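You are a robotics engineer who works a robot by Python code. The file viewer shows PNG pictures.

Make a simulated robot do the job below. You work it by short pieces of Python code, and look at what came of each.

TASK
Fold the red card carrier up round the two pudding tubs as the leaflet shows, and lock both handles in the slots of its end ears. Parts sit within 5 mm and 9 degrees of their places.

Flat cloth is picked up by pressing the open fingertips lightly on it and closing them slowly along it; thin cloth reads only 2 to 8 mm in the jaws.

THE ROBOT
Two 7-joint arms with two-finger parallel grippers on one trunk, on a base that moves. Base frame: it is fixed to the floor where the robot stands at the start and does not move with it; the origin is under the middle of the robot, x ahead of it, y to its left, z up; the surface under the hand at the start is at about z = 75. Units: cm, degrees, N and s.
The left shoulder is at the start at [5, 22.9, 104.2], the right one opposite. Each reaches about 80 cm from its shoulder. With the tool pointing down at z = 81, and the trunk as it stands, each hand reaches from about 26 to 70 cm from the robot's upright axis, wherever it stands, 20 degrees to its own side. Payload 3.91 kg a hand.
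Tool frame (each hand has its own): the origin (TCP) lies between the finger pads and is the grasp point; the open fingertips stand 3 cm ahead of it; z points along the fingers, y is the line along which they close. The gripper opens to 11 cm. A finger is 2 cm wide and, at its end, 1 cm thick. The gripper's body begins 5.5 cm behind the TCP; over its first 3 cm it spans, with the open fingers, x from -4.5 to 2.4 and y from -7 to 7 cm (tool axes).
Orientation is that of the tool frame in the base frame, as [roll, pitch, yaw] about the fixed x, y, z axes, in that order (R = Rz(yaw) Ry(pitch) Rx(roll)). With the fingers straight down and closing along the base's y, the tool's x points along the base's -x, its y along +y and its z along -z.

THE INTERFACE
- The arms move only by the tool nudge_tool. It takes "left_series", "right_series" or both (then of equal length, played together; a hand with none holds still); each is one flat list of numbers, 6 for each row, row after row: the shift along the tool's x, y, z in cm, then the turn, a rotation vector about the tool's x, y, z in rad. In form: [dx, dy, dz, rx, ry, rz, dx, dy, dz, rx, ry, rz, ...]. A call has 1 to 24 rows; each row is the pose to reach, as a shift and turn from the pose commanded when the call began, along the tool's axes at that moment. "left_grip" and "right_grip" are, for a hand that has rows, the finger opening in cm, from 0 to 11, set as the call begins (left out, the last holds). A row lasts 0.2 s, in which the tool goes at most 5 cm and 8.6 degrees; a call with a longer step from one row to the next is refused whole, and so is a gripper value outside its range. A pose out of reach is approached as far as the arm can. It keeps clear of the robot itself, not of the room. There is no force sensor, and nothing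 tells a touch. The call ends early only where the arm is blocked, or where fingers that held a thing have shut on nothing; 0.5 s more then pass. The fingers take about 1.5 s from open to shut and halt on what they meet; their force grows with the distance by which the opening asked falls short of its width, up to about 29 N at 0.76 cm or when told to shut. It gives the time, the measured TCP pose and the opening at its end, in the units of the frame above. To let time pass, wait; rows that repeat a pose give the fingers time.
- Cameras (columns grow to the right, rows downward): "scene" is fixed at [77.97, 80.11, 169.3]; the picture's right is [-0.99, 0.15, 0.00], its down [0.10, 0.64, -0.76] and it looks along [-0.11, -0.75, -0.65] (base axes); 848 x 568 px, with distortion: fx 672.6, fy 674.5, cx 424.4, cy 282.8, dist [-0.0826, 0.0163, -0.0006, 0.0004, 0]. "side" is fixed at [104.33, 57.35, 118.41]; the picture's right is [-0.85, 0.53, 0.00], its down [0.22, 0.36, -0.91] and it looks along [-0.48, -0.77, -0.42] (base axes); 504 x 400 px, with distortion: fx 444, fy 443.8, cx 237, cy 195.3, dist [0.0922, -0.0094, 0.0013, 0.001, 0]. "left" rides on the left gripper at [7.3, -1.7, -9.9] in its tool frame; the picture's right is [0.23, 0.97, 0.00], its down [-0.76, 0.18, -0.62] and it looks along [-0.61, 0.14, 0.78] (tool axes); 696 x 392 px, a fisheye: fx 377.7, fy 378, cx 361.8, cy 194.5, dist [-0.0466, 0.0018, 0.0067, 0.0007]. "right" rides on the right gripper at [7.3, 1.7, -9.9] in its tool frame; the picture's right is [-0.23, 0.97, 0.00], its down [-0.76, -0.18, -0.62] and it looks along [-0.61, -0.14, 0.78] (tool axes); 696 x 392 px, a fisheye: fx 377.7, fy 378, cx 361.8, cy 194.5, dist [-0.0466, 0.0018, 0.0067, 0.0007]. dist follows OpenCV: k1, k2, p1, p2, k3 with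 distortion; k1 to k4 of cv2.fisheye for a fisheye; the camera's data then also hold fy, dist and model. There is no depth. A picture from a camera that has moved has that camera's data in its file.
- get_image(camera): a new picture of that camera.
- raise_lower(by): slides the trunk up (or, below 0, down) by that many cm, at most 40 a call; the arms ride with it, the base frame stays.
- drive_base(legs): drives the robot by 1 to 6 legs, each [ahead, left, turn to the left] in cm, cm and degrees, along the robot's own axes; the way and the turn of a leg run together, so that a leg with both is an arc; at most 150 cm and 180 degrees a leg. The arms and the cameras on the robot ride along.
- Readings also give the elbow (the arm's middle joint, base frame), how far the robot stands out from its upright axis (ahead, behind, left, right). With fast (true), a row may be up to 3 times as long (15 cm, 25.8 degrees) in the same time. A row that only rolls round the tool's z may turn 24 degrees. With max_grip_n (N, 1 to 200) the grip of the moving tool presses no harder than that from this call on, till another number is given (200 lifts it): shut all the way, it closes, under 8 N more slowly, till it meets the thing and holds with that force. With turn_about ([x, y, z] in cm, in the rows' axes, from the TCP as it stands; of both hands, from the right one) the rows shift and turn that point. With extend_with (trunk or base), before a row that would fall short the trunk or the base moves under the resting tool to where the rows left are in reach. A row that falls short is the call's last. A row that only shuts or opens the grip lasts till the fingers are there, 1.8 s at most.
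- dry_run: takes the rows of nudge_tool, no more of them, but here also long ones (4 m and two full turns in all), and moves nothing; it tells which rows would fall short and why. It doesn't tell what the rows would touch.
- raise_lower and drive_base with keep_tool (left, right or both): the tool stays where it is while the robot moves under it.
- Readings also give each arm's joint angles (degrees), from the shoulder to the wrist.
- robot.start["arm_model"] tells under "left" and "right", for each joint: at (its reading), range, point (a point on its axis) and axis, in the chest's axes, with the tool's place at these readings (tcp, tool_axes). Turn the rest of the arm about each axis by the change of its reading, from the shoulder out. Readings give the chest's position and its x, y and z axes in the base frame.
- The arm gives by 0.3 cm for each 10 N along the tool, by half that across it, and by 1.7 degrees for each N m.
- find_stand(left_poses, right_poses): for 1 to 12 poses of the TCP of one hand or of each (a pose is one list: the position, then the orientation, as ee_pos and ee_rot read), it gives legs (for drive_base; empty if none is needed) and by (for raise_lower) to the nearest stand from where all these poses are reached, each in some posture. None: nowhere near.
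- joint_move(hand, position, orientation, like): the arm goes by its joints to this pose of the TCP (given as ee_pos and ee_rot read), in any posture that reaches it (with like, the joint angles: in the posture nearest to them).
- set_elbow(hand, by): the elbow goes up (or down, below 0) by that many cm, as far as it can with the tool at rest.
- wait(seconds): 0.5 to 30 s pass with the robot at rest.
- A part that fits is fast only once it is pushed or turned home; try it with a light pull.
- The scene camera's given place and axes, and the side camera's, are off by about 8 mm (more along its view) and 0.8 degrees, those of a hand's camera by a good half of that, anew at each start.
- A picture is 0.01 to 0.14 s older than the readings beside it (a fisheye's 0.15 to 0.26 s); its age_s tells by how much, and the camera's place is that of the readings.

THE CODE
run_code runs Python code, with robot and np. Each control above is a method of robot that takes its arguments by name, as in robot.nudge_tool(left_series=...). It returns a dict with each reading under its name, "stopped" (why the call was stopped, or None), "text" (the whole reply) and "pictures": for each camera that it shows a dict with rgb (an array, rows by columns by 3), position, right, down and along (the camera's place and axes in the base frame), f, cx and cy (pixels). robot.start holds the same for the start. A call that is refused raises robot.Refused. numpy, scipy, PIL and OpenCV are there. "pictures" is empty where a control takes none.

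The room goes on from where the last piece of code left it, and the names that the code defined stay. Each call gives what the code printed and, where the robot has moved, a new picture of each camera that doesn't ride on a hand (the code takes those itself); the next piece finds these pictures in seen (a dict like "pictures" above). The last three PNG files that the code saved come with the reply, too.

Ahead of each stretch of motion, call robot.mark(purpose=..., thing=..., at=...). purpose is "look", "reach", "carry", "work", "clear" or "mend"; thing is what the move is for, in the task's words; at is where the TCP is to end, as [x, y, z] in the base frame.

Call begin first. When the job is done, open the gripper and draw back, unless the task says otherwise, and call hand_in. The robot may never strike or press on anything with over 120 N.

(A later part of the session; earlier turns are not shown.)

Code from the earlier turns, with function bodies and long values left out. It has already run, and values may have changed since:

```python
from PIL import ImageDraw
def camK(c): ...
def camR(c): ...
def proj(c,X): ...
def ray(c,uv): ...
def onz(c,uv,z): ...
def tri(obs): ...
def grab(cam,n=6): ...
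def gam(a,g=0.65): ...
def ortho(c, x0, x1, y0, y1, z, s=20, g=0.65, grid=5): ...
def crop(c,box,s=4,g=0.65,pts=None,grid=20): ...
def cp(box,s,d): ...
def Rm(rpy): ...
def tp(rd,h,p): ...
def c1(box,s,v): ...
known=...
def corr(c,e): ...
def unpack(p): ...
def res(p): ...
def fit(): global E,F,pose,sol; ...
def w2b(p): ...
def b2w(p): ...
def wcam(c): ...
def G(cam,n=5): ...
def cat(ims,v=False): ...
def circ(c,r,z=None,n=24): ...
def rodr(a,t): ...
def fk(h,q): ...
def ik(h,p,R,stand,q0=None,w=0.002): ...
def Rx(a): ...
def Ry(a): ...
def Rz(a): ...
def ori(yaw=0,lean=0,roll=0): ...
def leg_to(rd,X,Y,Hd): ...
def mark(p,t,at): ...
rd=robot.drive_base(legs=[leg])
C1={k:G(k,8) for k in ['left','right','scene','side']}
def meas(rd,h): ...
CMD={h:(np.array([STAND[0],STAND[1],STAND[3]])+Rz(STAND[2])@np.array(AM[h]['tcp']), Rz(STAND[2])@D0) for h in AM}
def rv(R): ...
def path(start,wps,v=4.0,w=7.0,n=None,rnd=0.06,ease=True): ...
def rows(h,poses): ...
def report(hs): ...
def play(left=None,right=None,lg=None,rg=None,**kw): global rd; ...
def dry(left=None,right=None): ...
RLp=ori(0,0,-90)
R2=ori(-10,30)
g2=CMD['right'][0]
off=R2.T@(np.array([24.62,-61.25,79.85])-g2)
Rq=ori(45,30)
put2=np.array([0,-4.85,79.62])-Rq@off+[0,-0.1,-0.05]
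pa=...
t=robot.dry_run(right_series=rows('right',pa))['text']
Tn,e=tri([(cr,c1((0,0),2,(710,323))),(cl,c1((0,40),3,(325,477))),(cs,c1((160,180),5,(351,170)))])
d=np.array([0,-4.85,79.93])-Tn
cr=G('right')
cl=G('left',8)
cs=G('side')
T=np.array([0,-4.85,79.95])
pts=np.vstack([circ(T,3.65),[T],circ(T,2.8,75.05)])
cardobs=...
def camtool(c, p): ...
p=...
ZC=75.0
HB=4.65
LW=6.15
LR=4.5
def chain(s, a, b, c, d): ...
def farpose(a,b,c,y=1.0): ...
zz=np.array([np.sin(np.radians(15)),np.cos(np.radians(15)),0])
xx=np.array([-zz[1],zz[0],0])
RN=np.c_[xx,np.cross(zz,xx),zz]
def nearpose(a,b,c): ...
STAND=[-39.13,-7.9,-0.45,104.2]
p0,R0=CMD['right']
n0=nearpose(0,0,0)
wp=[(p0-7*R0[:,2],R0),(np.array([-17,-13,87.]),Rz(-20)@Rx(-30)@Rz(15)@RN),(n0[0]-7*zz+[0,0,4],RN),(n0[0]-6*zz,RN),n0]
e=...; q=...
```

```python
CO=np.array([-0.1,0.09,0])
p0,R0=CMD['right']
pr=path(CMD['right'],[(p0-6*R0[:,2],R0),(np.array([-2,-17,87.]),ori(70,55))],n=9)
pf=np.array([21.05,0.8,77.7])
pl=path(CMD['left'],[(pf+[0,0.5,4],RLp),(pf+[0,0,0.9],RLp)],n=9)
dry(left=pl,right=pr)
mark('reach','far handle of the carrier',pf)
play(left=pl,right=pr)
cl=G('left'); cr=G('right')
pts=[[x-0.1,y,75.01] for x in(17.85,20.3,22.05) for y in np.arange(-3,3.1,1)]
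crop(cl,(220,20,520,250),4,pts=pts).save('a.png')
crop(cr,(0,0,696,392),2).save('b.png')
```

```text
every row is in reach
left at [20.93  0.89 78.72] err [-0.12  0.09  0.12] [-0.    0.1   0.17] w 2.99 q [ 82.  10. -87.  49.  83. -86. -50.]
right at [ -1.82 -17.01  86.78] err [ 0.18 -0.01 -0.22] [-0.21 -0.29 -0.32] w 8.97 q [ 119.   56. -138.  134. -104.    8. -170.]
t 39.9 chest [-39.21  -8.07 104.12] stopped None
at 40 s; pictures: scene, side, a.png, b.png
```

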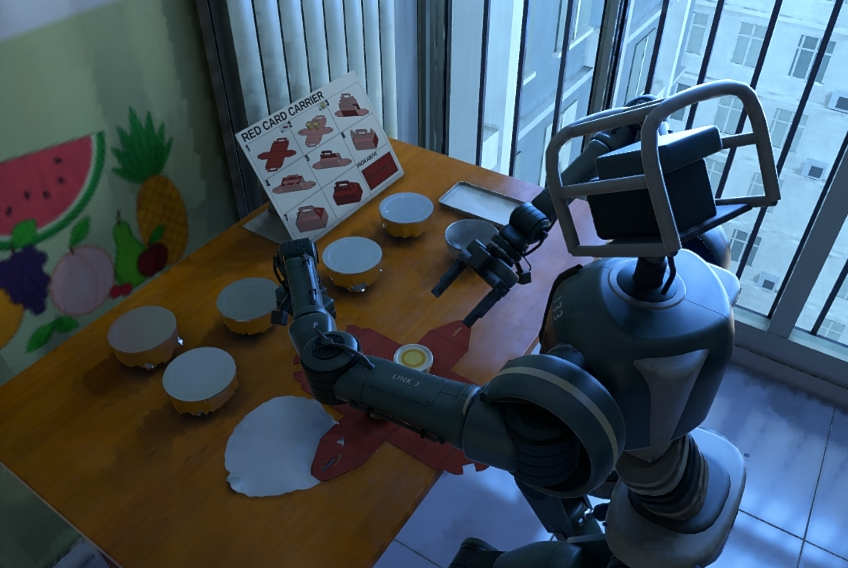

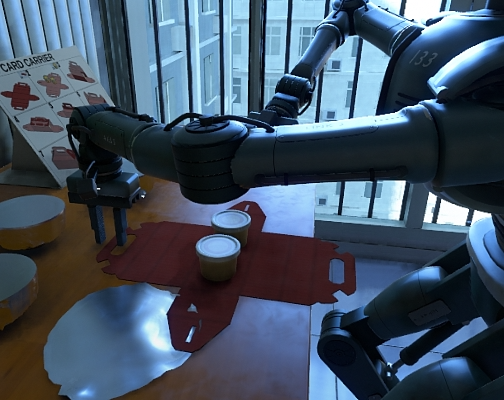

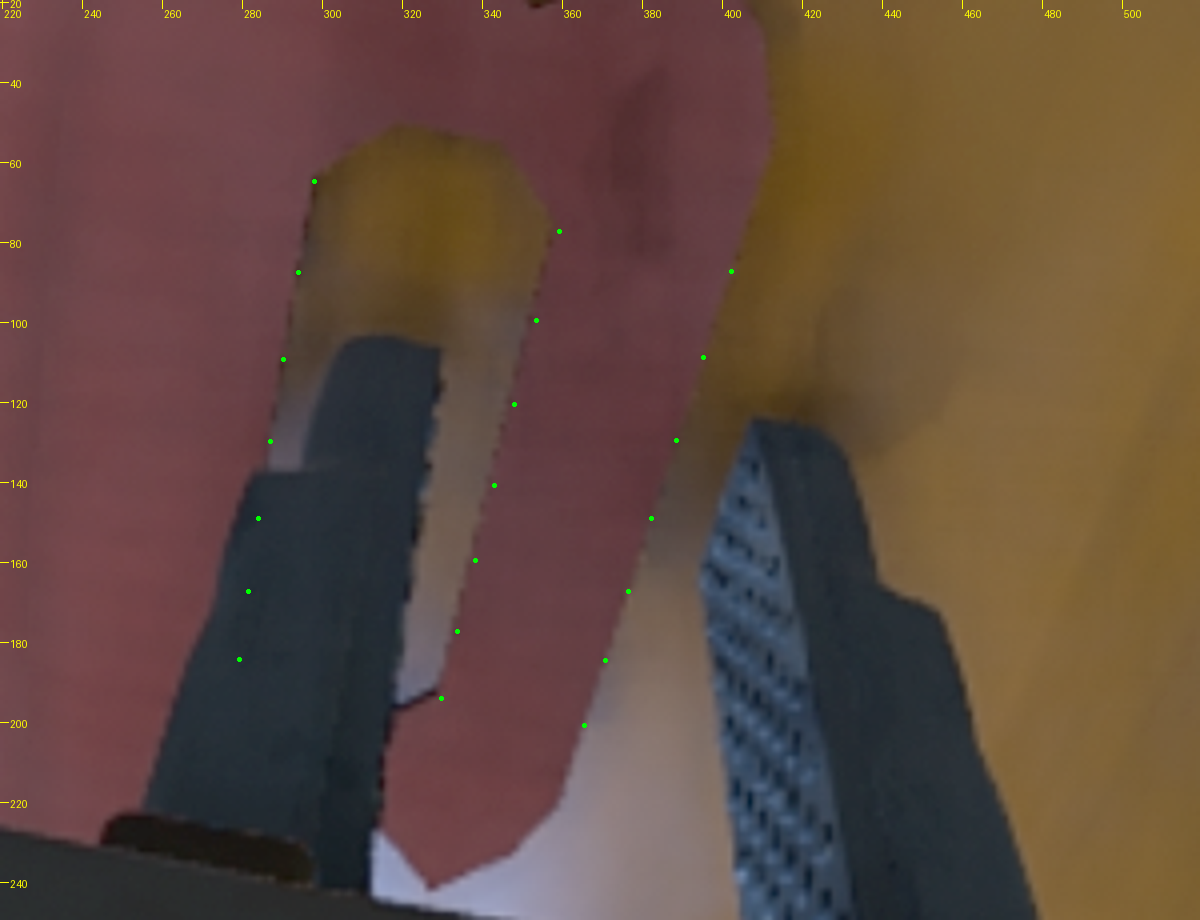

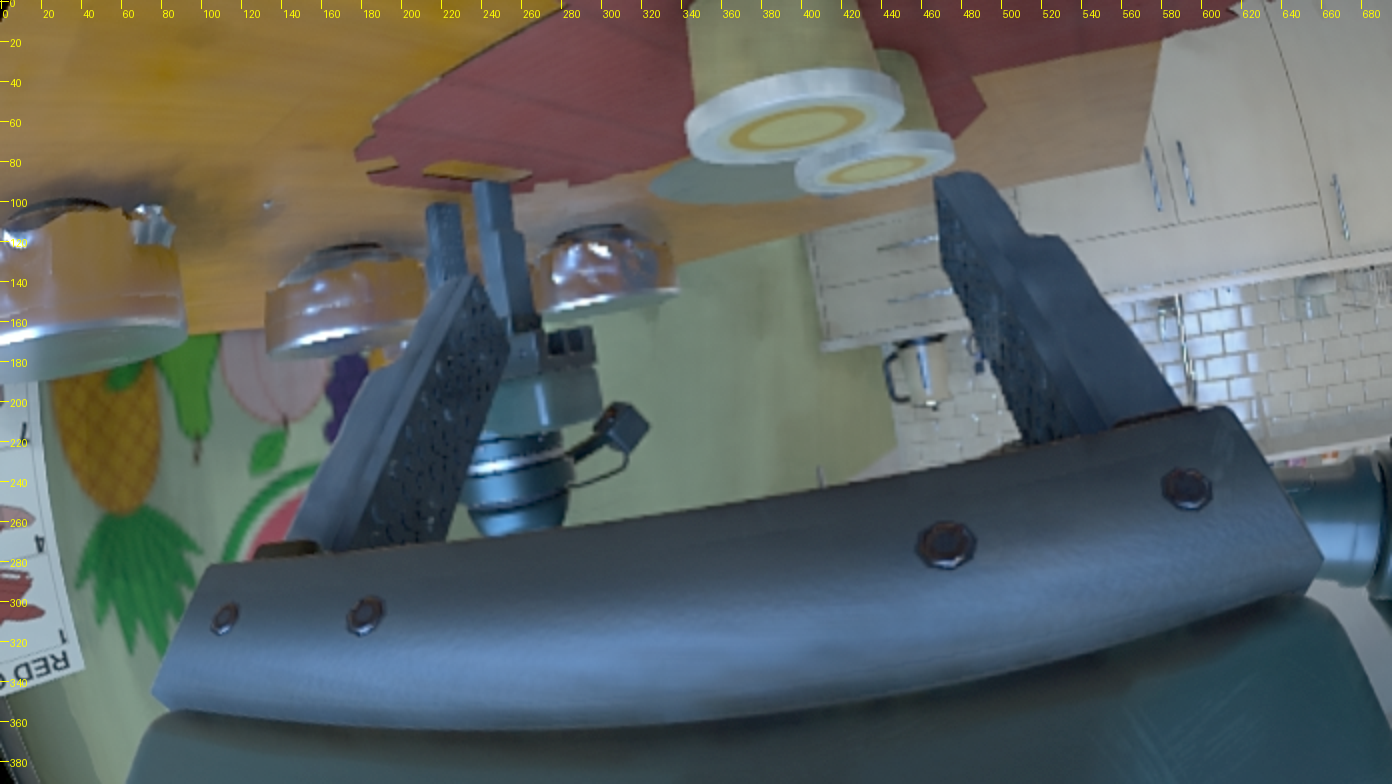

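```python
pf=np.array([21.1,0.8,77.62])
play(left=path(CMD['left'],[(pf,RLp)],n=4))
cl0=G('left')
play(left=[CMD['left']],lg=1.45)
cl=G('left'); cr=G('right')
cat([crop(cl0,(280,60,450,200),4,pts=pts),crop(cl,(280,60,450,200),4,pts=pts)]).save('a.png')
crop(cr,(170,50,300,140),8).save('b.png')
```

```text
left at [21.13  0.93 77.99] err [0.03 0.13 0.37] [ 0.   -0.    0.27] w 2.94 q [ 81.  10. -87.  49.  83. -85. -51.]
t 40.9 chest [-39.26  -8.07 104.1 ] stopped None
left at [21.    0.7  78.05] err [-0.1  -0.1   0.43] [ 0.   -0.    0.27] w 1.71 q [ 81.  10. -87.  49.  83. -86. -50.]
t 41.7 chest [-39.2   -7.89 104.07] stopped None
at 42 s; pictures: scene, side, a.png, b.png
```

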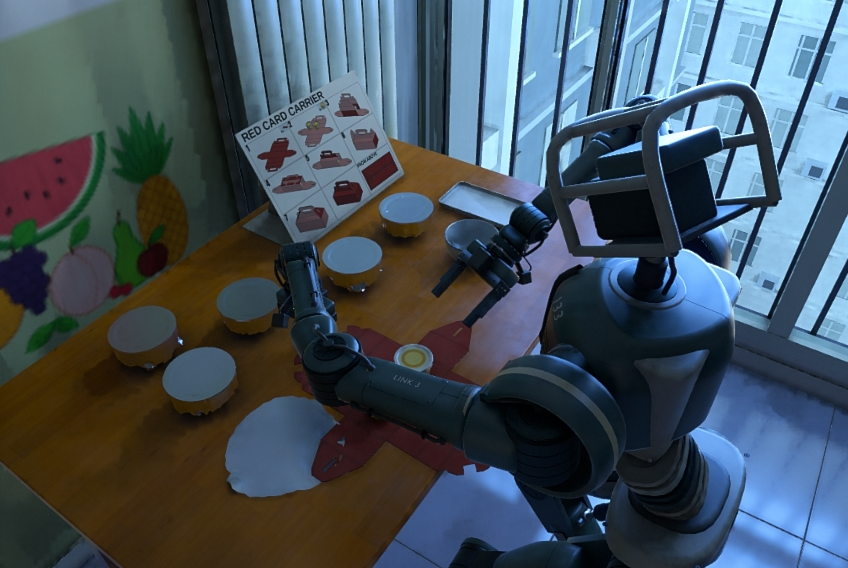

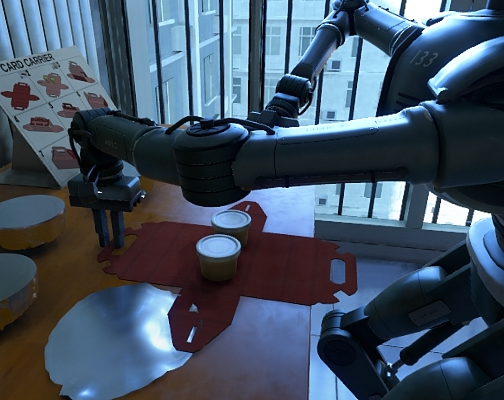

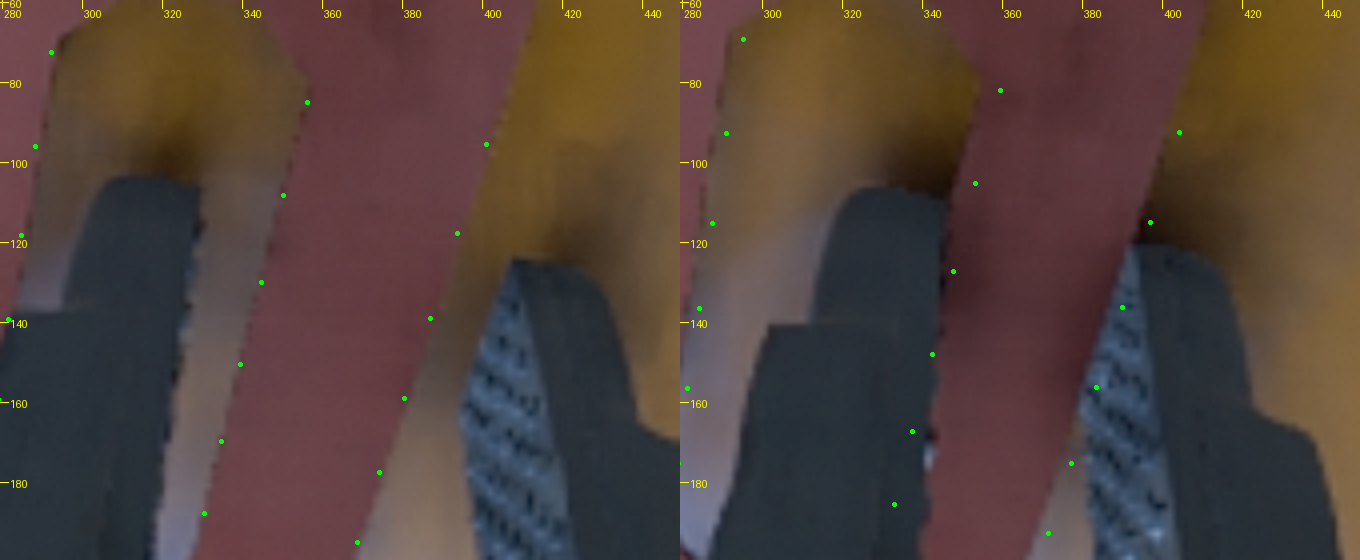

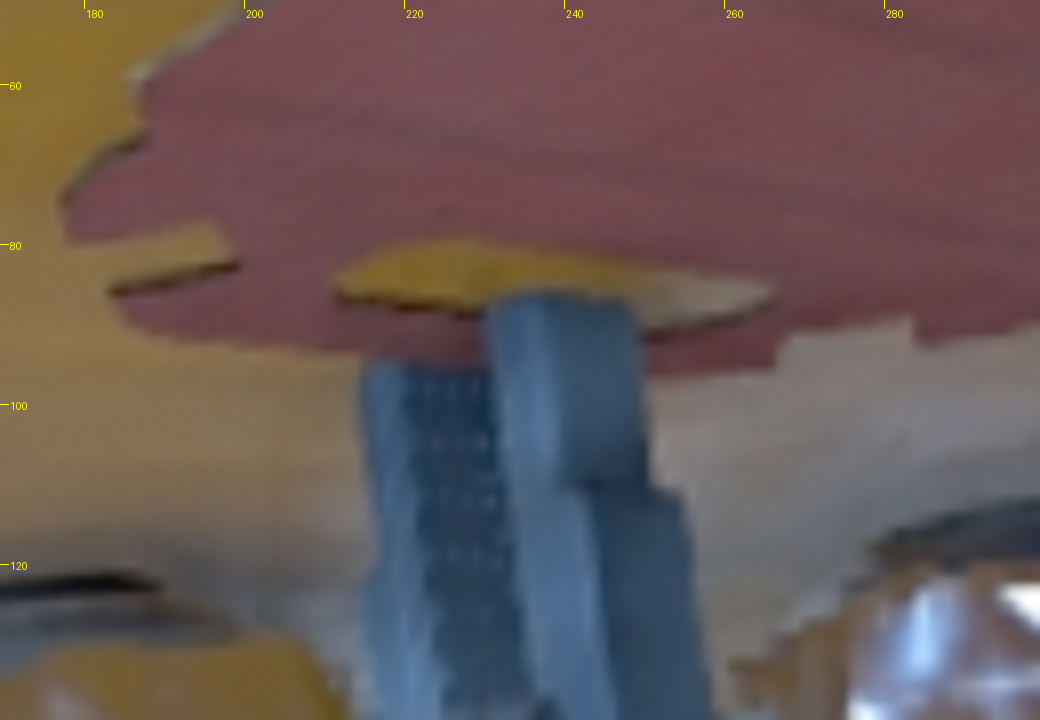

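```python
def farpose(a,b,c):
    R=Ry(-c)@RLp; return (chain(1,a,b,c,5.88)+[-0.08,0.8,-0.05]-3*R[:,2],R)
pl=[farpose(t*0.8,t,t) for t in (0,2,5,9,14,19,24,28,30)]
mark('work','far side wall of the carrier',farpose(66,76,76)[0])
play(left=pl)
def half_outline():
    return [(0,10),(1.1,8.85),(1.7,9.0),(3.0,8.75),(4.02,7.9),(3.01,6.57),(4.24,5.05),(5.44,6.29),(6.4,5.2),(6.75,4.2)]
def side_model(s,a,b,c):
    L=[]; o=np.array([0,0,0.07])
    P0=chain(s,0,0,0,0)*0+[s*HB,0,ZC]; P2=chain(s,a,b,c,0); P1=P0+[s*LW*np.cos(np.radians(a)),0,LW*np.sin(np.radians(a))]
    Y=np.array([0,10.,0])
    for P in(P0,P1,P2): L.append([P-Y,P+Y])
    for k in(1,-1): L.append([P0+k*Y,P1+k*Y,P2+k*Y])
    ho=half_outline(); ho=ho+[(d,-y) for d,y in ho[::-1]]
    L.append([chain(s,a,b,c,d)+[0,y,0] for d,y in ho])
    hh=[(2.55,3.05),(3.25,3.75),(4.25,3.75),(4.95,3.05)]; hh=hh+[(d,-y) for d,y in hh[::-1]]+hh[:1]
    L.append([chain(s,a,b,c,d)+[0,y,0] for d,y in hh])
    return [np.array(l)+o for l in L]
HE=10.1; LE=6.4
def endpt(s,a,b,d,x=0):
    a,b=np.radians([a,b]); return np.array([x,s*(HE+LE*np.cos(a)+d*np.cos(b)),ZC+0.07+LE*np.sin(a)+d*np.sin(b)])
def end_model(s,a,b):
    eo=[(0,4.67),(5.4,1.9),(6.2,1.1)]; eo=eo+[(d,-x) for d,x in eo[::-1]]+eo[:1]
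    return [np.array([endpt(s,a,b,0,4.67),[4.67,s*HE,ZC+.07],[-4.67,s*HE,ZC+.07],endpt(s,a,b,0,-4.67)]),np.array([endpt(s,a,b,d,x) for d,x in eo]),np.array([endpt(s,a,b,d,x) for d,x in[(1.45,.33),(4.6,.33),(4.6,-.33),(1.45,-.33),(1.45,.33)]])]
BOX=[-0.1,0.09,0.17]
def bx(P): return np.asarray(P,float)@Rz(BOX[2]).T+[BOX[0],BOX[1],0]
def over(c,box,s,lines,flip=False,g=0.6):
    im=crop(c,box,s,g=g); d=ImageDraw.Draw(im,'RGBA')
    for l in lines:
        P=np.vstack([np.linspace(l[i],l[i+1],8) for i in range(len(l)-1)]); uv=(proj(c,bx(P))-box[:2]+.5)*s
        d.line([tuple(p) for p in uv],fill=(0,255,0,150),width=1)
    return im
cl=G('left'); cr=G('right'); cs=G('side')
M=side_model(1,24,30,30)+side_model(-1,0,0,0)+end_model(1,0,0)+end_model(-1,0,0)
over(cr,(100,0,600,270),3,M).save('a.png'); over(cs,(90,130,370,360),4,M).save('b.png'); over(cl,(0,0,696,270),2,M).save('c.png')
```

```text
left at [17.66  1.03 85.12] err [-0.02  0.23 -0.12] [-0.3   0.3   0.57] w 1.71 q [ 88.  28. -91.  94.  60. -77. -19.]
t 44.0 chest [-39.09  -7.83 104.07] stopped None
at 44 s; pictures: scene, side, a.png, b.png, c.png
```

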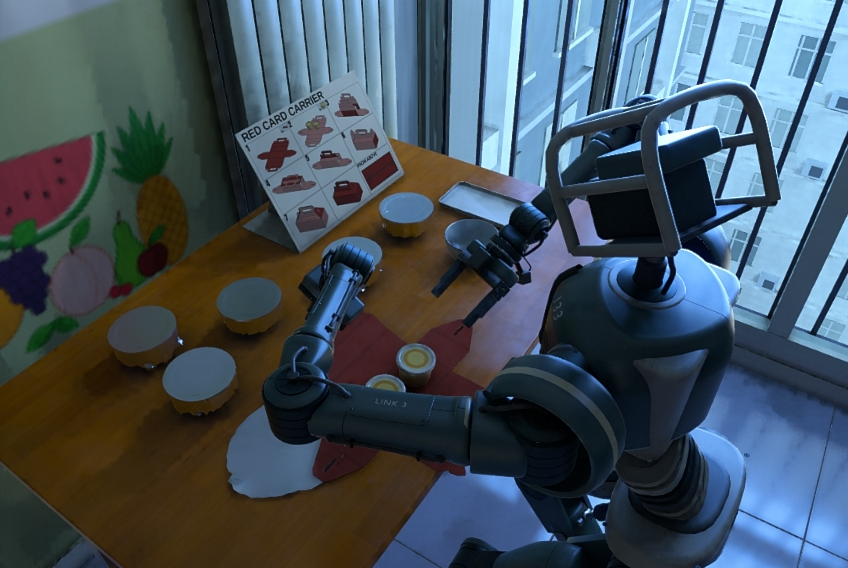

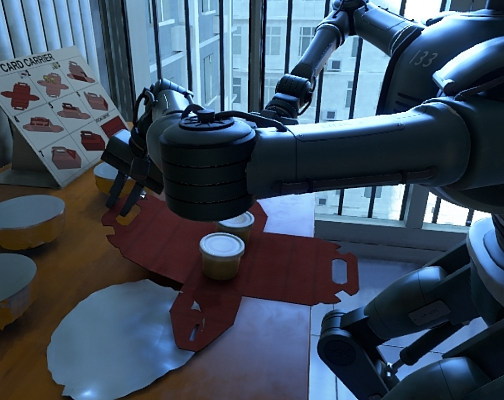

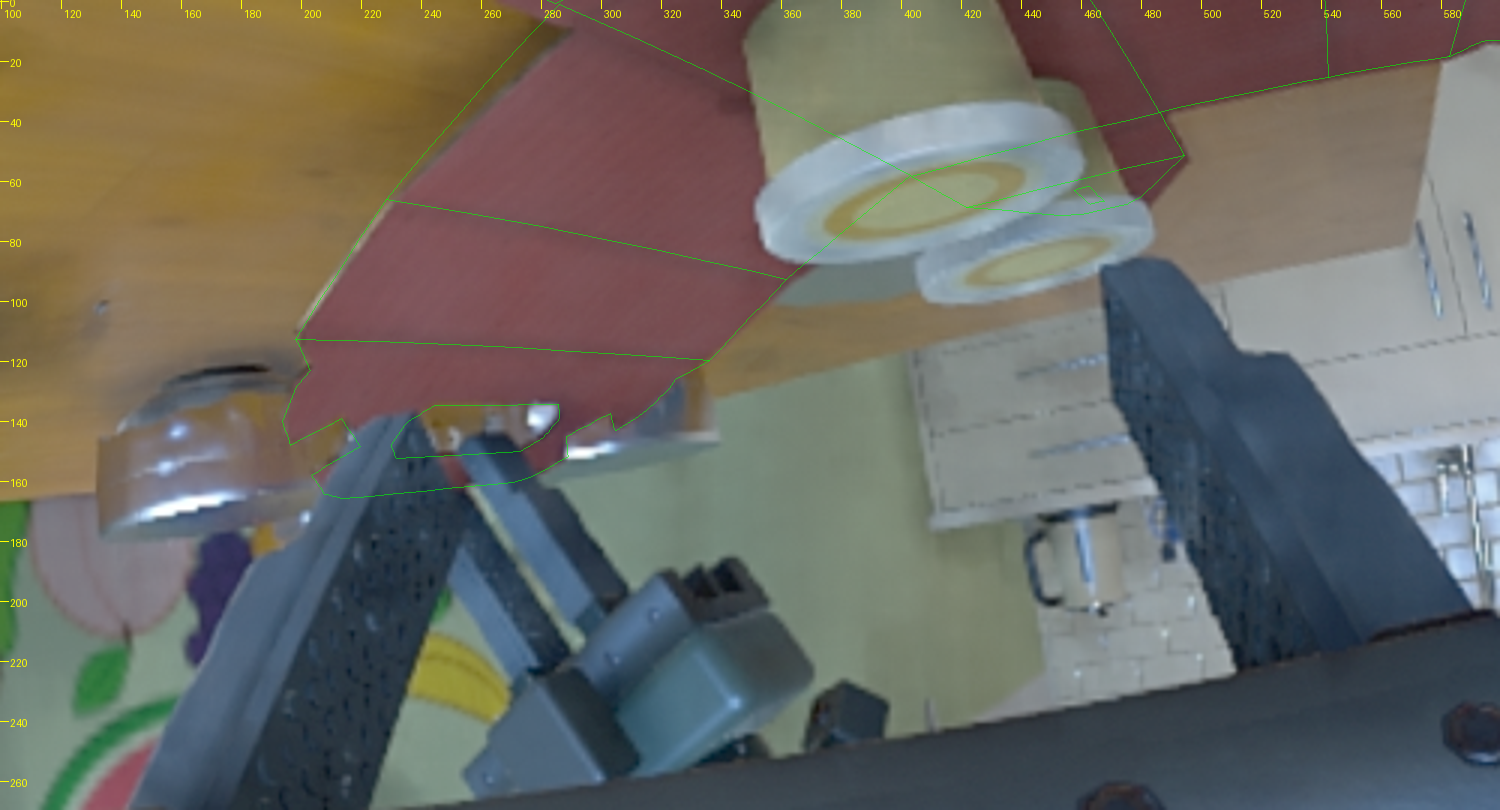

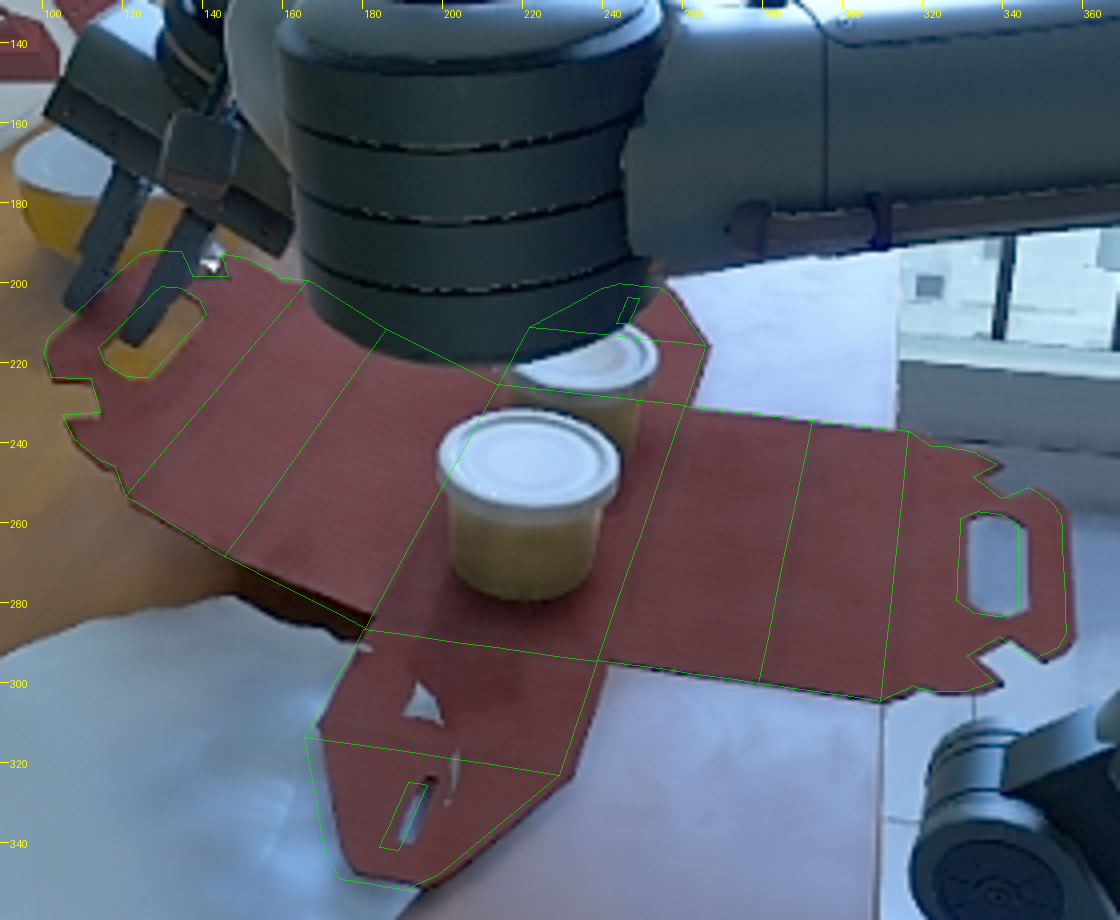

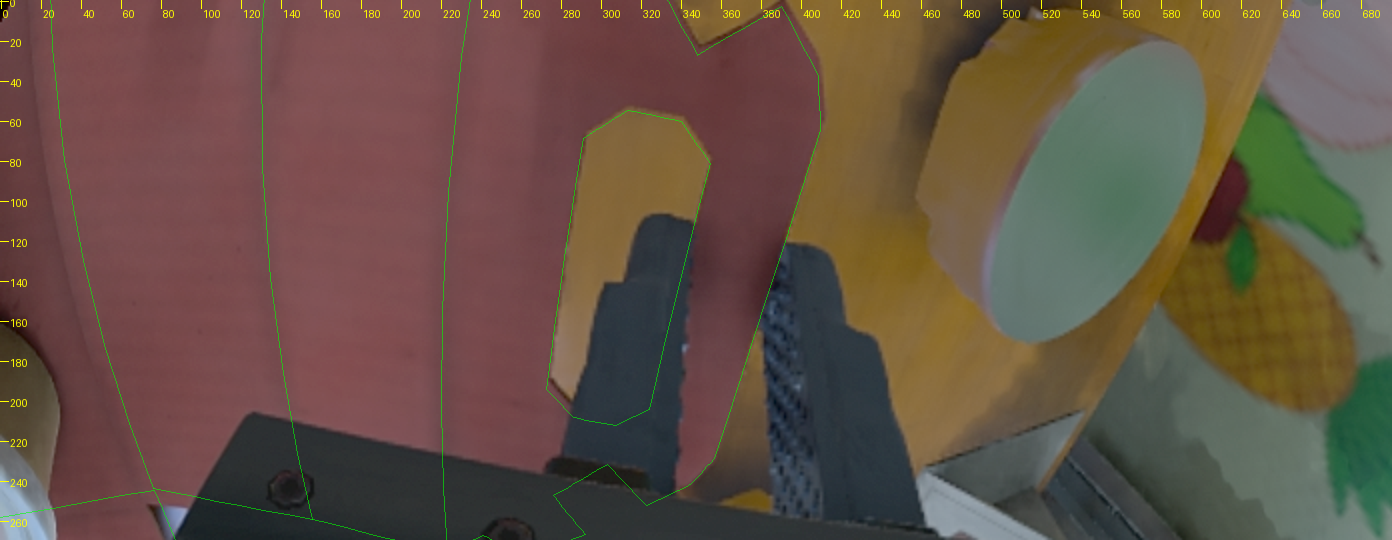

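```python
Rh=ori(58,25); tip=np.array([0.3,-13.3,75.45]); ph=tip-3*Rh[:,2]
pr=path(CMD['right'],[(ph+[0,0,2.0],Rh)],n=7)+[(ph+[0,0,z],Rh) for z in(1.2,0.6,0.2,0)]
t=robot.dry_run(right_series=rows('right',pr))['text']; print(t); assert 'every row' in t
mark('work','hold the carrier down',ph)
play(right=pr,rg=4.0)
cl=G('left'); cr=G('right'); cs=G('side')
over(cr,(0,0,696,270),2,M).save('a.png'); over(cs,(90,130,370,360),4,M).save('b.png'); over(cl,(0,0,696,270),2,M).save('c.png')
```

```text
every row is in reach
right at [ -0.15 -14.52  78.33] err [ 0.22 -0.14  0.16] [ 0.01 -0.54 -0.24] w 4.03 q [ 107.   33. -127.  123. -112.   38. -140.]
t 46.4 chest [-39.11  -7.84 104.07] stopped None
at 46 s; pictures: scene, side, a.png, b.png, c.png
```

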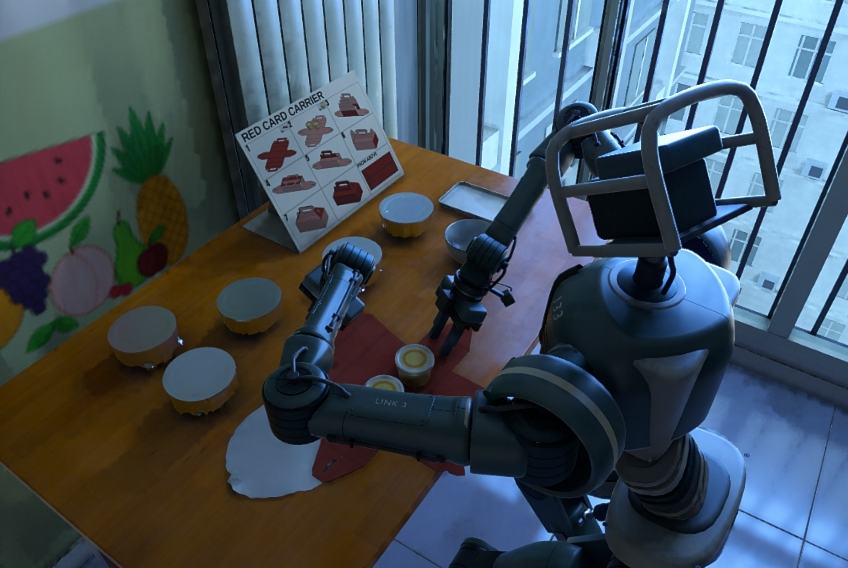

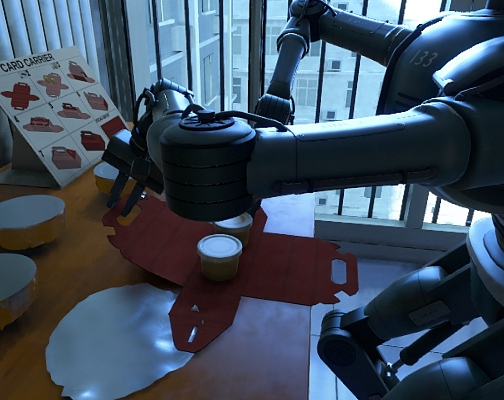

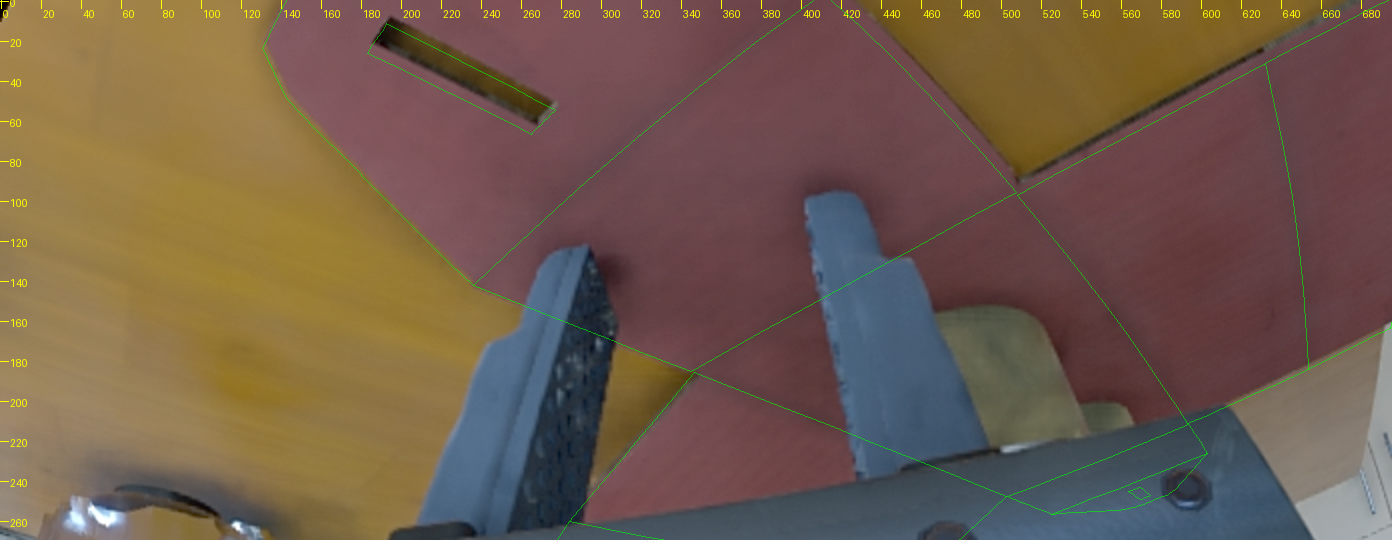

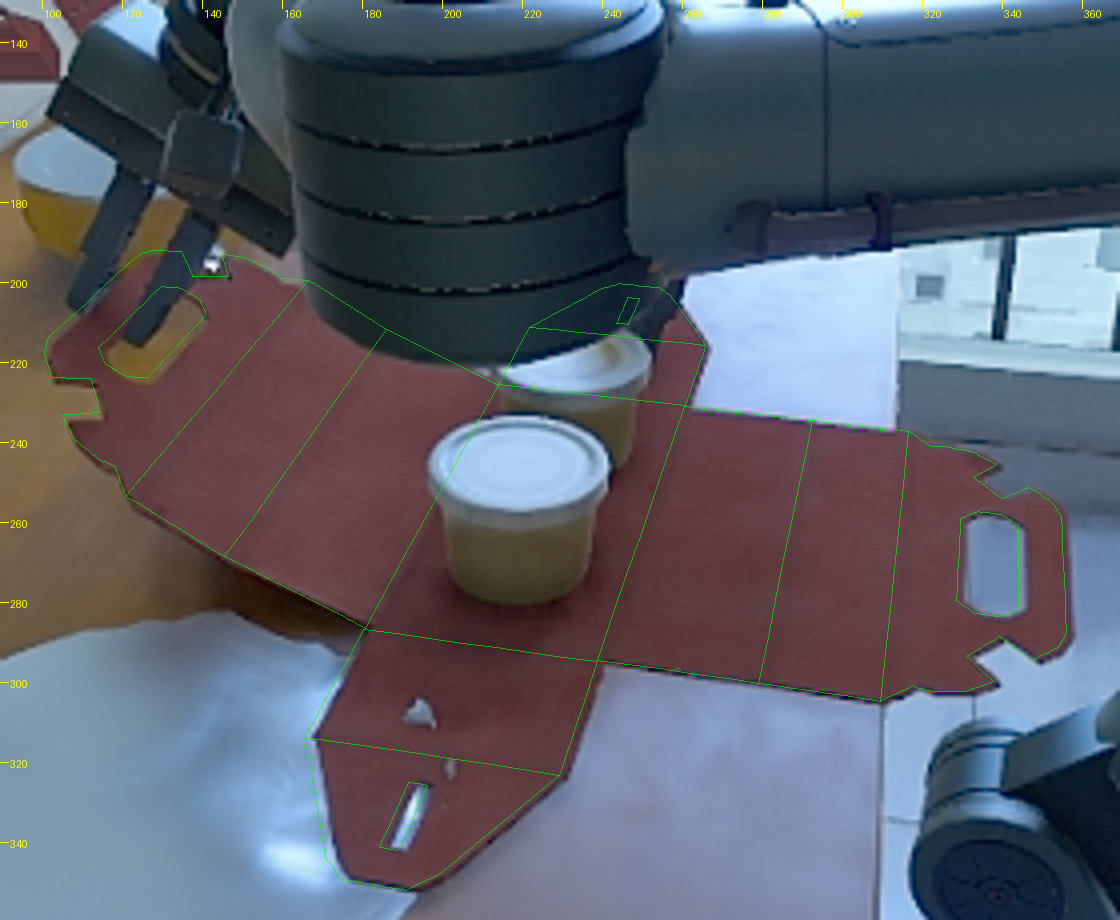

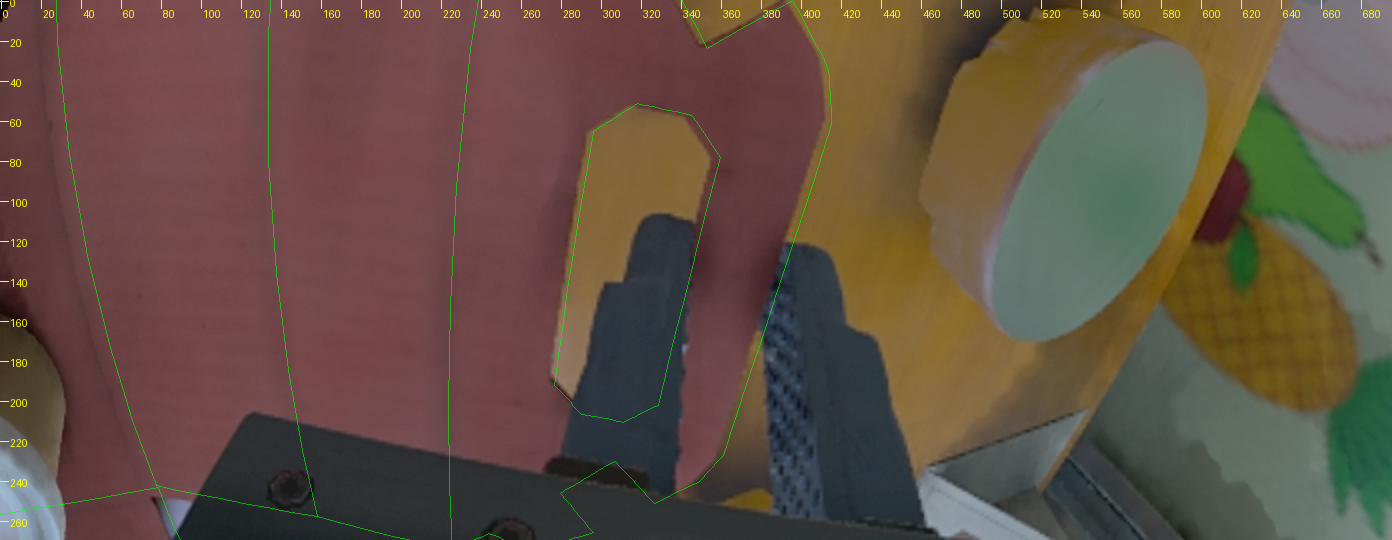

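```python
BOX=[-0.3,0.09,0.4]
def farpose(a,b,c,dx=-0.3):
    R=Ry(-c)@RLp; return (chain(1,a,b,c,5.88)+[dx,0.8,-0.02]-3*R[:,2],R)
for end in [(88,98,82),(92,102,88),(96,106,92),(98,108,98)]:
    print(end,end=' '); dry(left=[farpose(*k) for k in [(40,50,50),(60,70,70),end]])
    q,e,ps=ik('left',*farpose(*end),STAND,[80,33,-103,137,-8,-105,9]); print(q.round(),round(e,2),ps[3].round(),ps[5].round())
```

```text
(88, 98, 82) every row is in reach
[  78.   31. -106.  141.  -12. -112.    9.] 0.0 [-7. 29. 98.] [-17.   1.  94.]
(92, 102, 88) every row is in reach
[  68.   31. -104.  141.  -29. -113.    1.] 0.0 [-8. 29. 94.] [-19.   1.  92.]
(96, 106, 92) every row is in reach
[  63.   31. -105.  141.  -39. -113.   -2.] 0.0 [-9. 29. 91.] [-20.   1.  91.]
(98, 108, 98) every row is in reach
[  60.   31. -108.  139.  -50. -113.   -2.] 0.0 [-10.  29.  90.] [-21.   1.  88.]
at 46 s; pictures: scene, side
```

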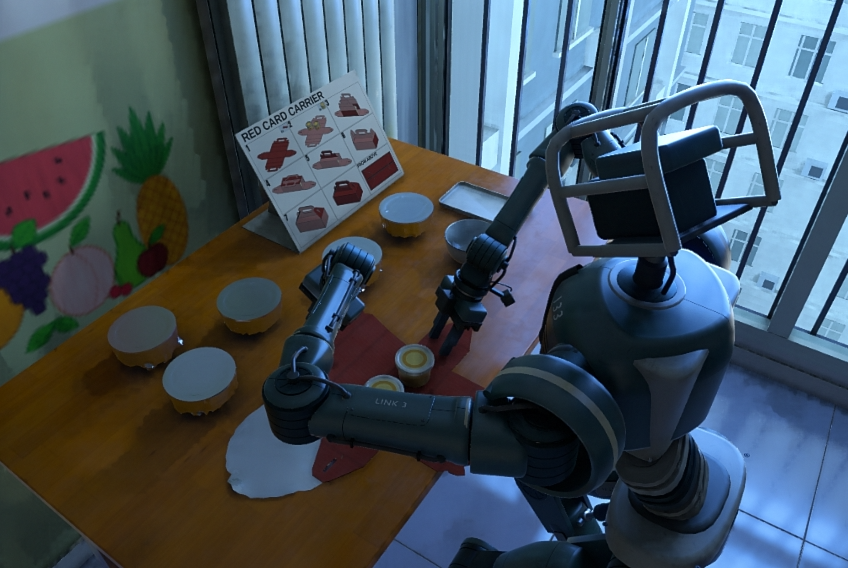

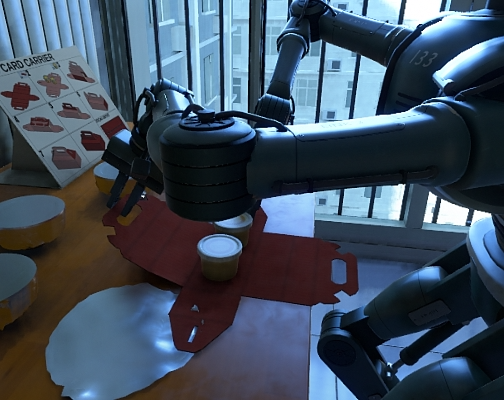

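```python
def interp_keys(keys,n,ease=True):
    K=np.array(keys,float); s=np.r_[0,np.cumsum(np.abs(np.diff(K,axis=0)).max(1))]
    wt=np.ones(n)
    if ease: wt[0]=.5; wt[-1]=.35; wt[-2]=.75
    t=np.cumsum(wt)/wt.sum()*s[-1]
    return np.stack([np.interp(t,s,K[:,k]) for k in range(K.shape[1])],1)
pl=[farpose(*k) for k in interp_keys([(24,30,30,-0.08),(36,50,50,-0.25),(52,69,67,-0.3),(70,88,78,-0.3),(88,104,86,-0.3)],14)]
t=robot.dry_run(left_series=rows('left',pl))['text']; print(t); assert 'every row' in t
mark('work','far side wall of the carrier',pl[-1][0])
play(left=pl)
cl=G('left'); cr=G('right'); cs=G('side'); cc=G('scene')
M=side_model(1,88,104,86)+side_model(-1,0,0,0)+end_model(1,0,0)+end_model(-1,0,0)
over(cr,(0,0,696,392),2,M).save('a.png'); over(cc,(290,260,520,490),4,M).save('b.png'); over(cl,(0,0,696,300),2,M).save('c.png')
```

```text
every row is in reach
clock: 49.3
left_ee_pos: [73.99, -2.92, 91.78]
left_ee_rot: [101.9, -0.1, 45.4]
left_width: 1.44
left_joint angles: [84.7, 31.9, -106.1, 137.1, -1.9, -105.4, 13.2]
left_elbow: [86.13, 25.6, 101.44]
right_ee_pos: [59.61, -10.26, 78.29]
right_ee_rot: [-179.8, 25.2, -166.9]
right_width: 4.02
right_joint angles: [107.2, 33.2, -127.3, 123.3, -111.7, 38.2, -139.4]
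right_elbow: [30.96, -27.21, 111.06]
left joints allow a turn about the tool's z of: [240.0, -230.0]
trunk travel left (down, up): [-26.2, 24.1]
robot x, y, heading: [36.71, 22.02, -45.3]
stands out: [47.1, 29.5, 44.1, 45.6]
chest position: [36.58, 21.75, 104.12]
chest axes: [[0.7025, -0.7116, 0.0], [0.7116, 0.7025, 0.0], [0.0, 0.0, 1.0]]
stopped in row 11 (left hand): the held thing left the tool; the commanded pose is now the measured one
left at [ 4.84  0.88 91.78] err [3.95 0.08 0.21] [0.08 7.9  0.28] w 1.44 q [  85.   32. -106.  137.   -2. -105.   13.]
t 49.3 chest [-39.08  -8.03 104.12] stopped stopped in row 11 (left hand): the held thing left the tool; the commanded pose is now the measured one
Traceback (most recent call last):
  File "code28", line 11, in <module>
    play(left=pl)
    ~~~~^^^^^^^^^
  File "code12", line 46, in play
    print(rd['text']); report(S); raise RuntimeError('stopped')
                                  ^^^^^^^^^^^^^^^^^^^^^^^^^^^^^
RuntimeError: stopped
at 49 s; pictures: scene, side
```

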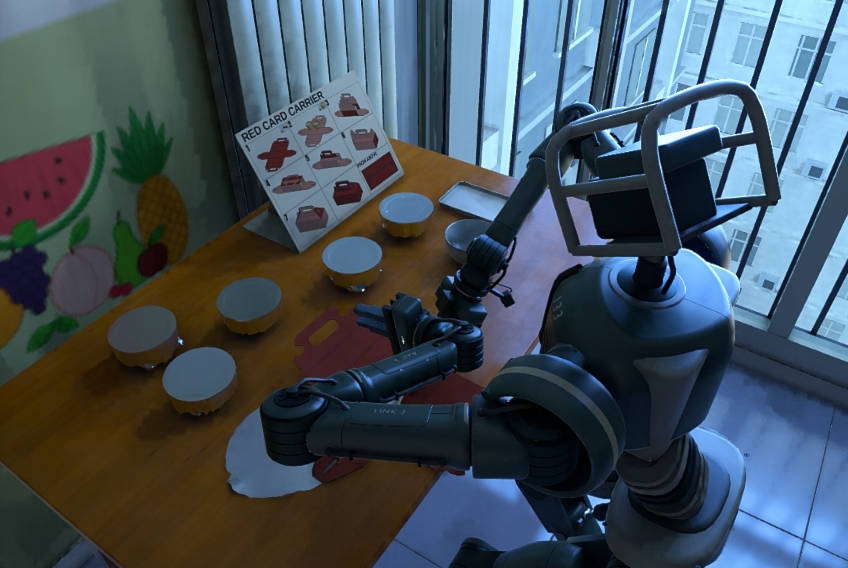

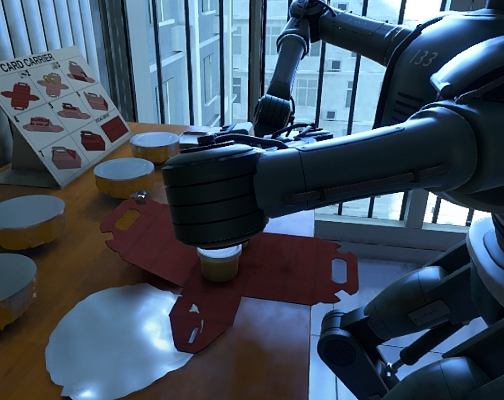

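```python
CMD['left']=meas(rd,'left')
print(interp_keys([(24,30,30,-0.08),(36,50,50,-0.25),(52,69,67,-0.3),(70,88,78,-0.3),(88,104,86,-0.3)],14))
cl=G('left'); cr=G('right'); cs=G('side'); cc=G('scene')
M=side_model(1,22,22,22)+side_model(-1,0,0,0)+end_model(1,0,0)+end_model(-1,0,0)
over(cr,(0,0,696,300),2,M).save('a.png'); over(cs,(90,130,370,360),4,M).save('b.png'); over(cl,(0,0,696,300),2,M).save('c.png')
```

```text
[[ 25.81  33.02  33.02  -0.11]
 [ 29.43  39.05  39.05  -0.16]
 [ 33.05  45.08  45.08  -0.21]
 [ 36.94  51.11  50.99  -0.25]
 [ 42.02  57.14  56.39  -0.27]
 [ 47.09  63.17  61.79  -0.28]
 [ 52.2   69.21  67.12  -0.3 ]
 [ 57.91  75.24  70.61  -0.3 ]
 [ 63.62  81.27  74.1   -0.3 ]
 [ 69.34  87.3   77.6   -0.3 ]
 [ 75.33  92.74  80.37  -0.3 ]
 [ 81.37  98.1   83.05  -0.3 ]
 [ 85.89 102.12  85.06  -0.3 ]
 [ 88.   104.    86.    -0.3 ]]
at 49 s; pictures: a.png, b.png, c.png
```

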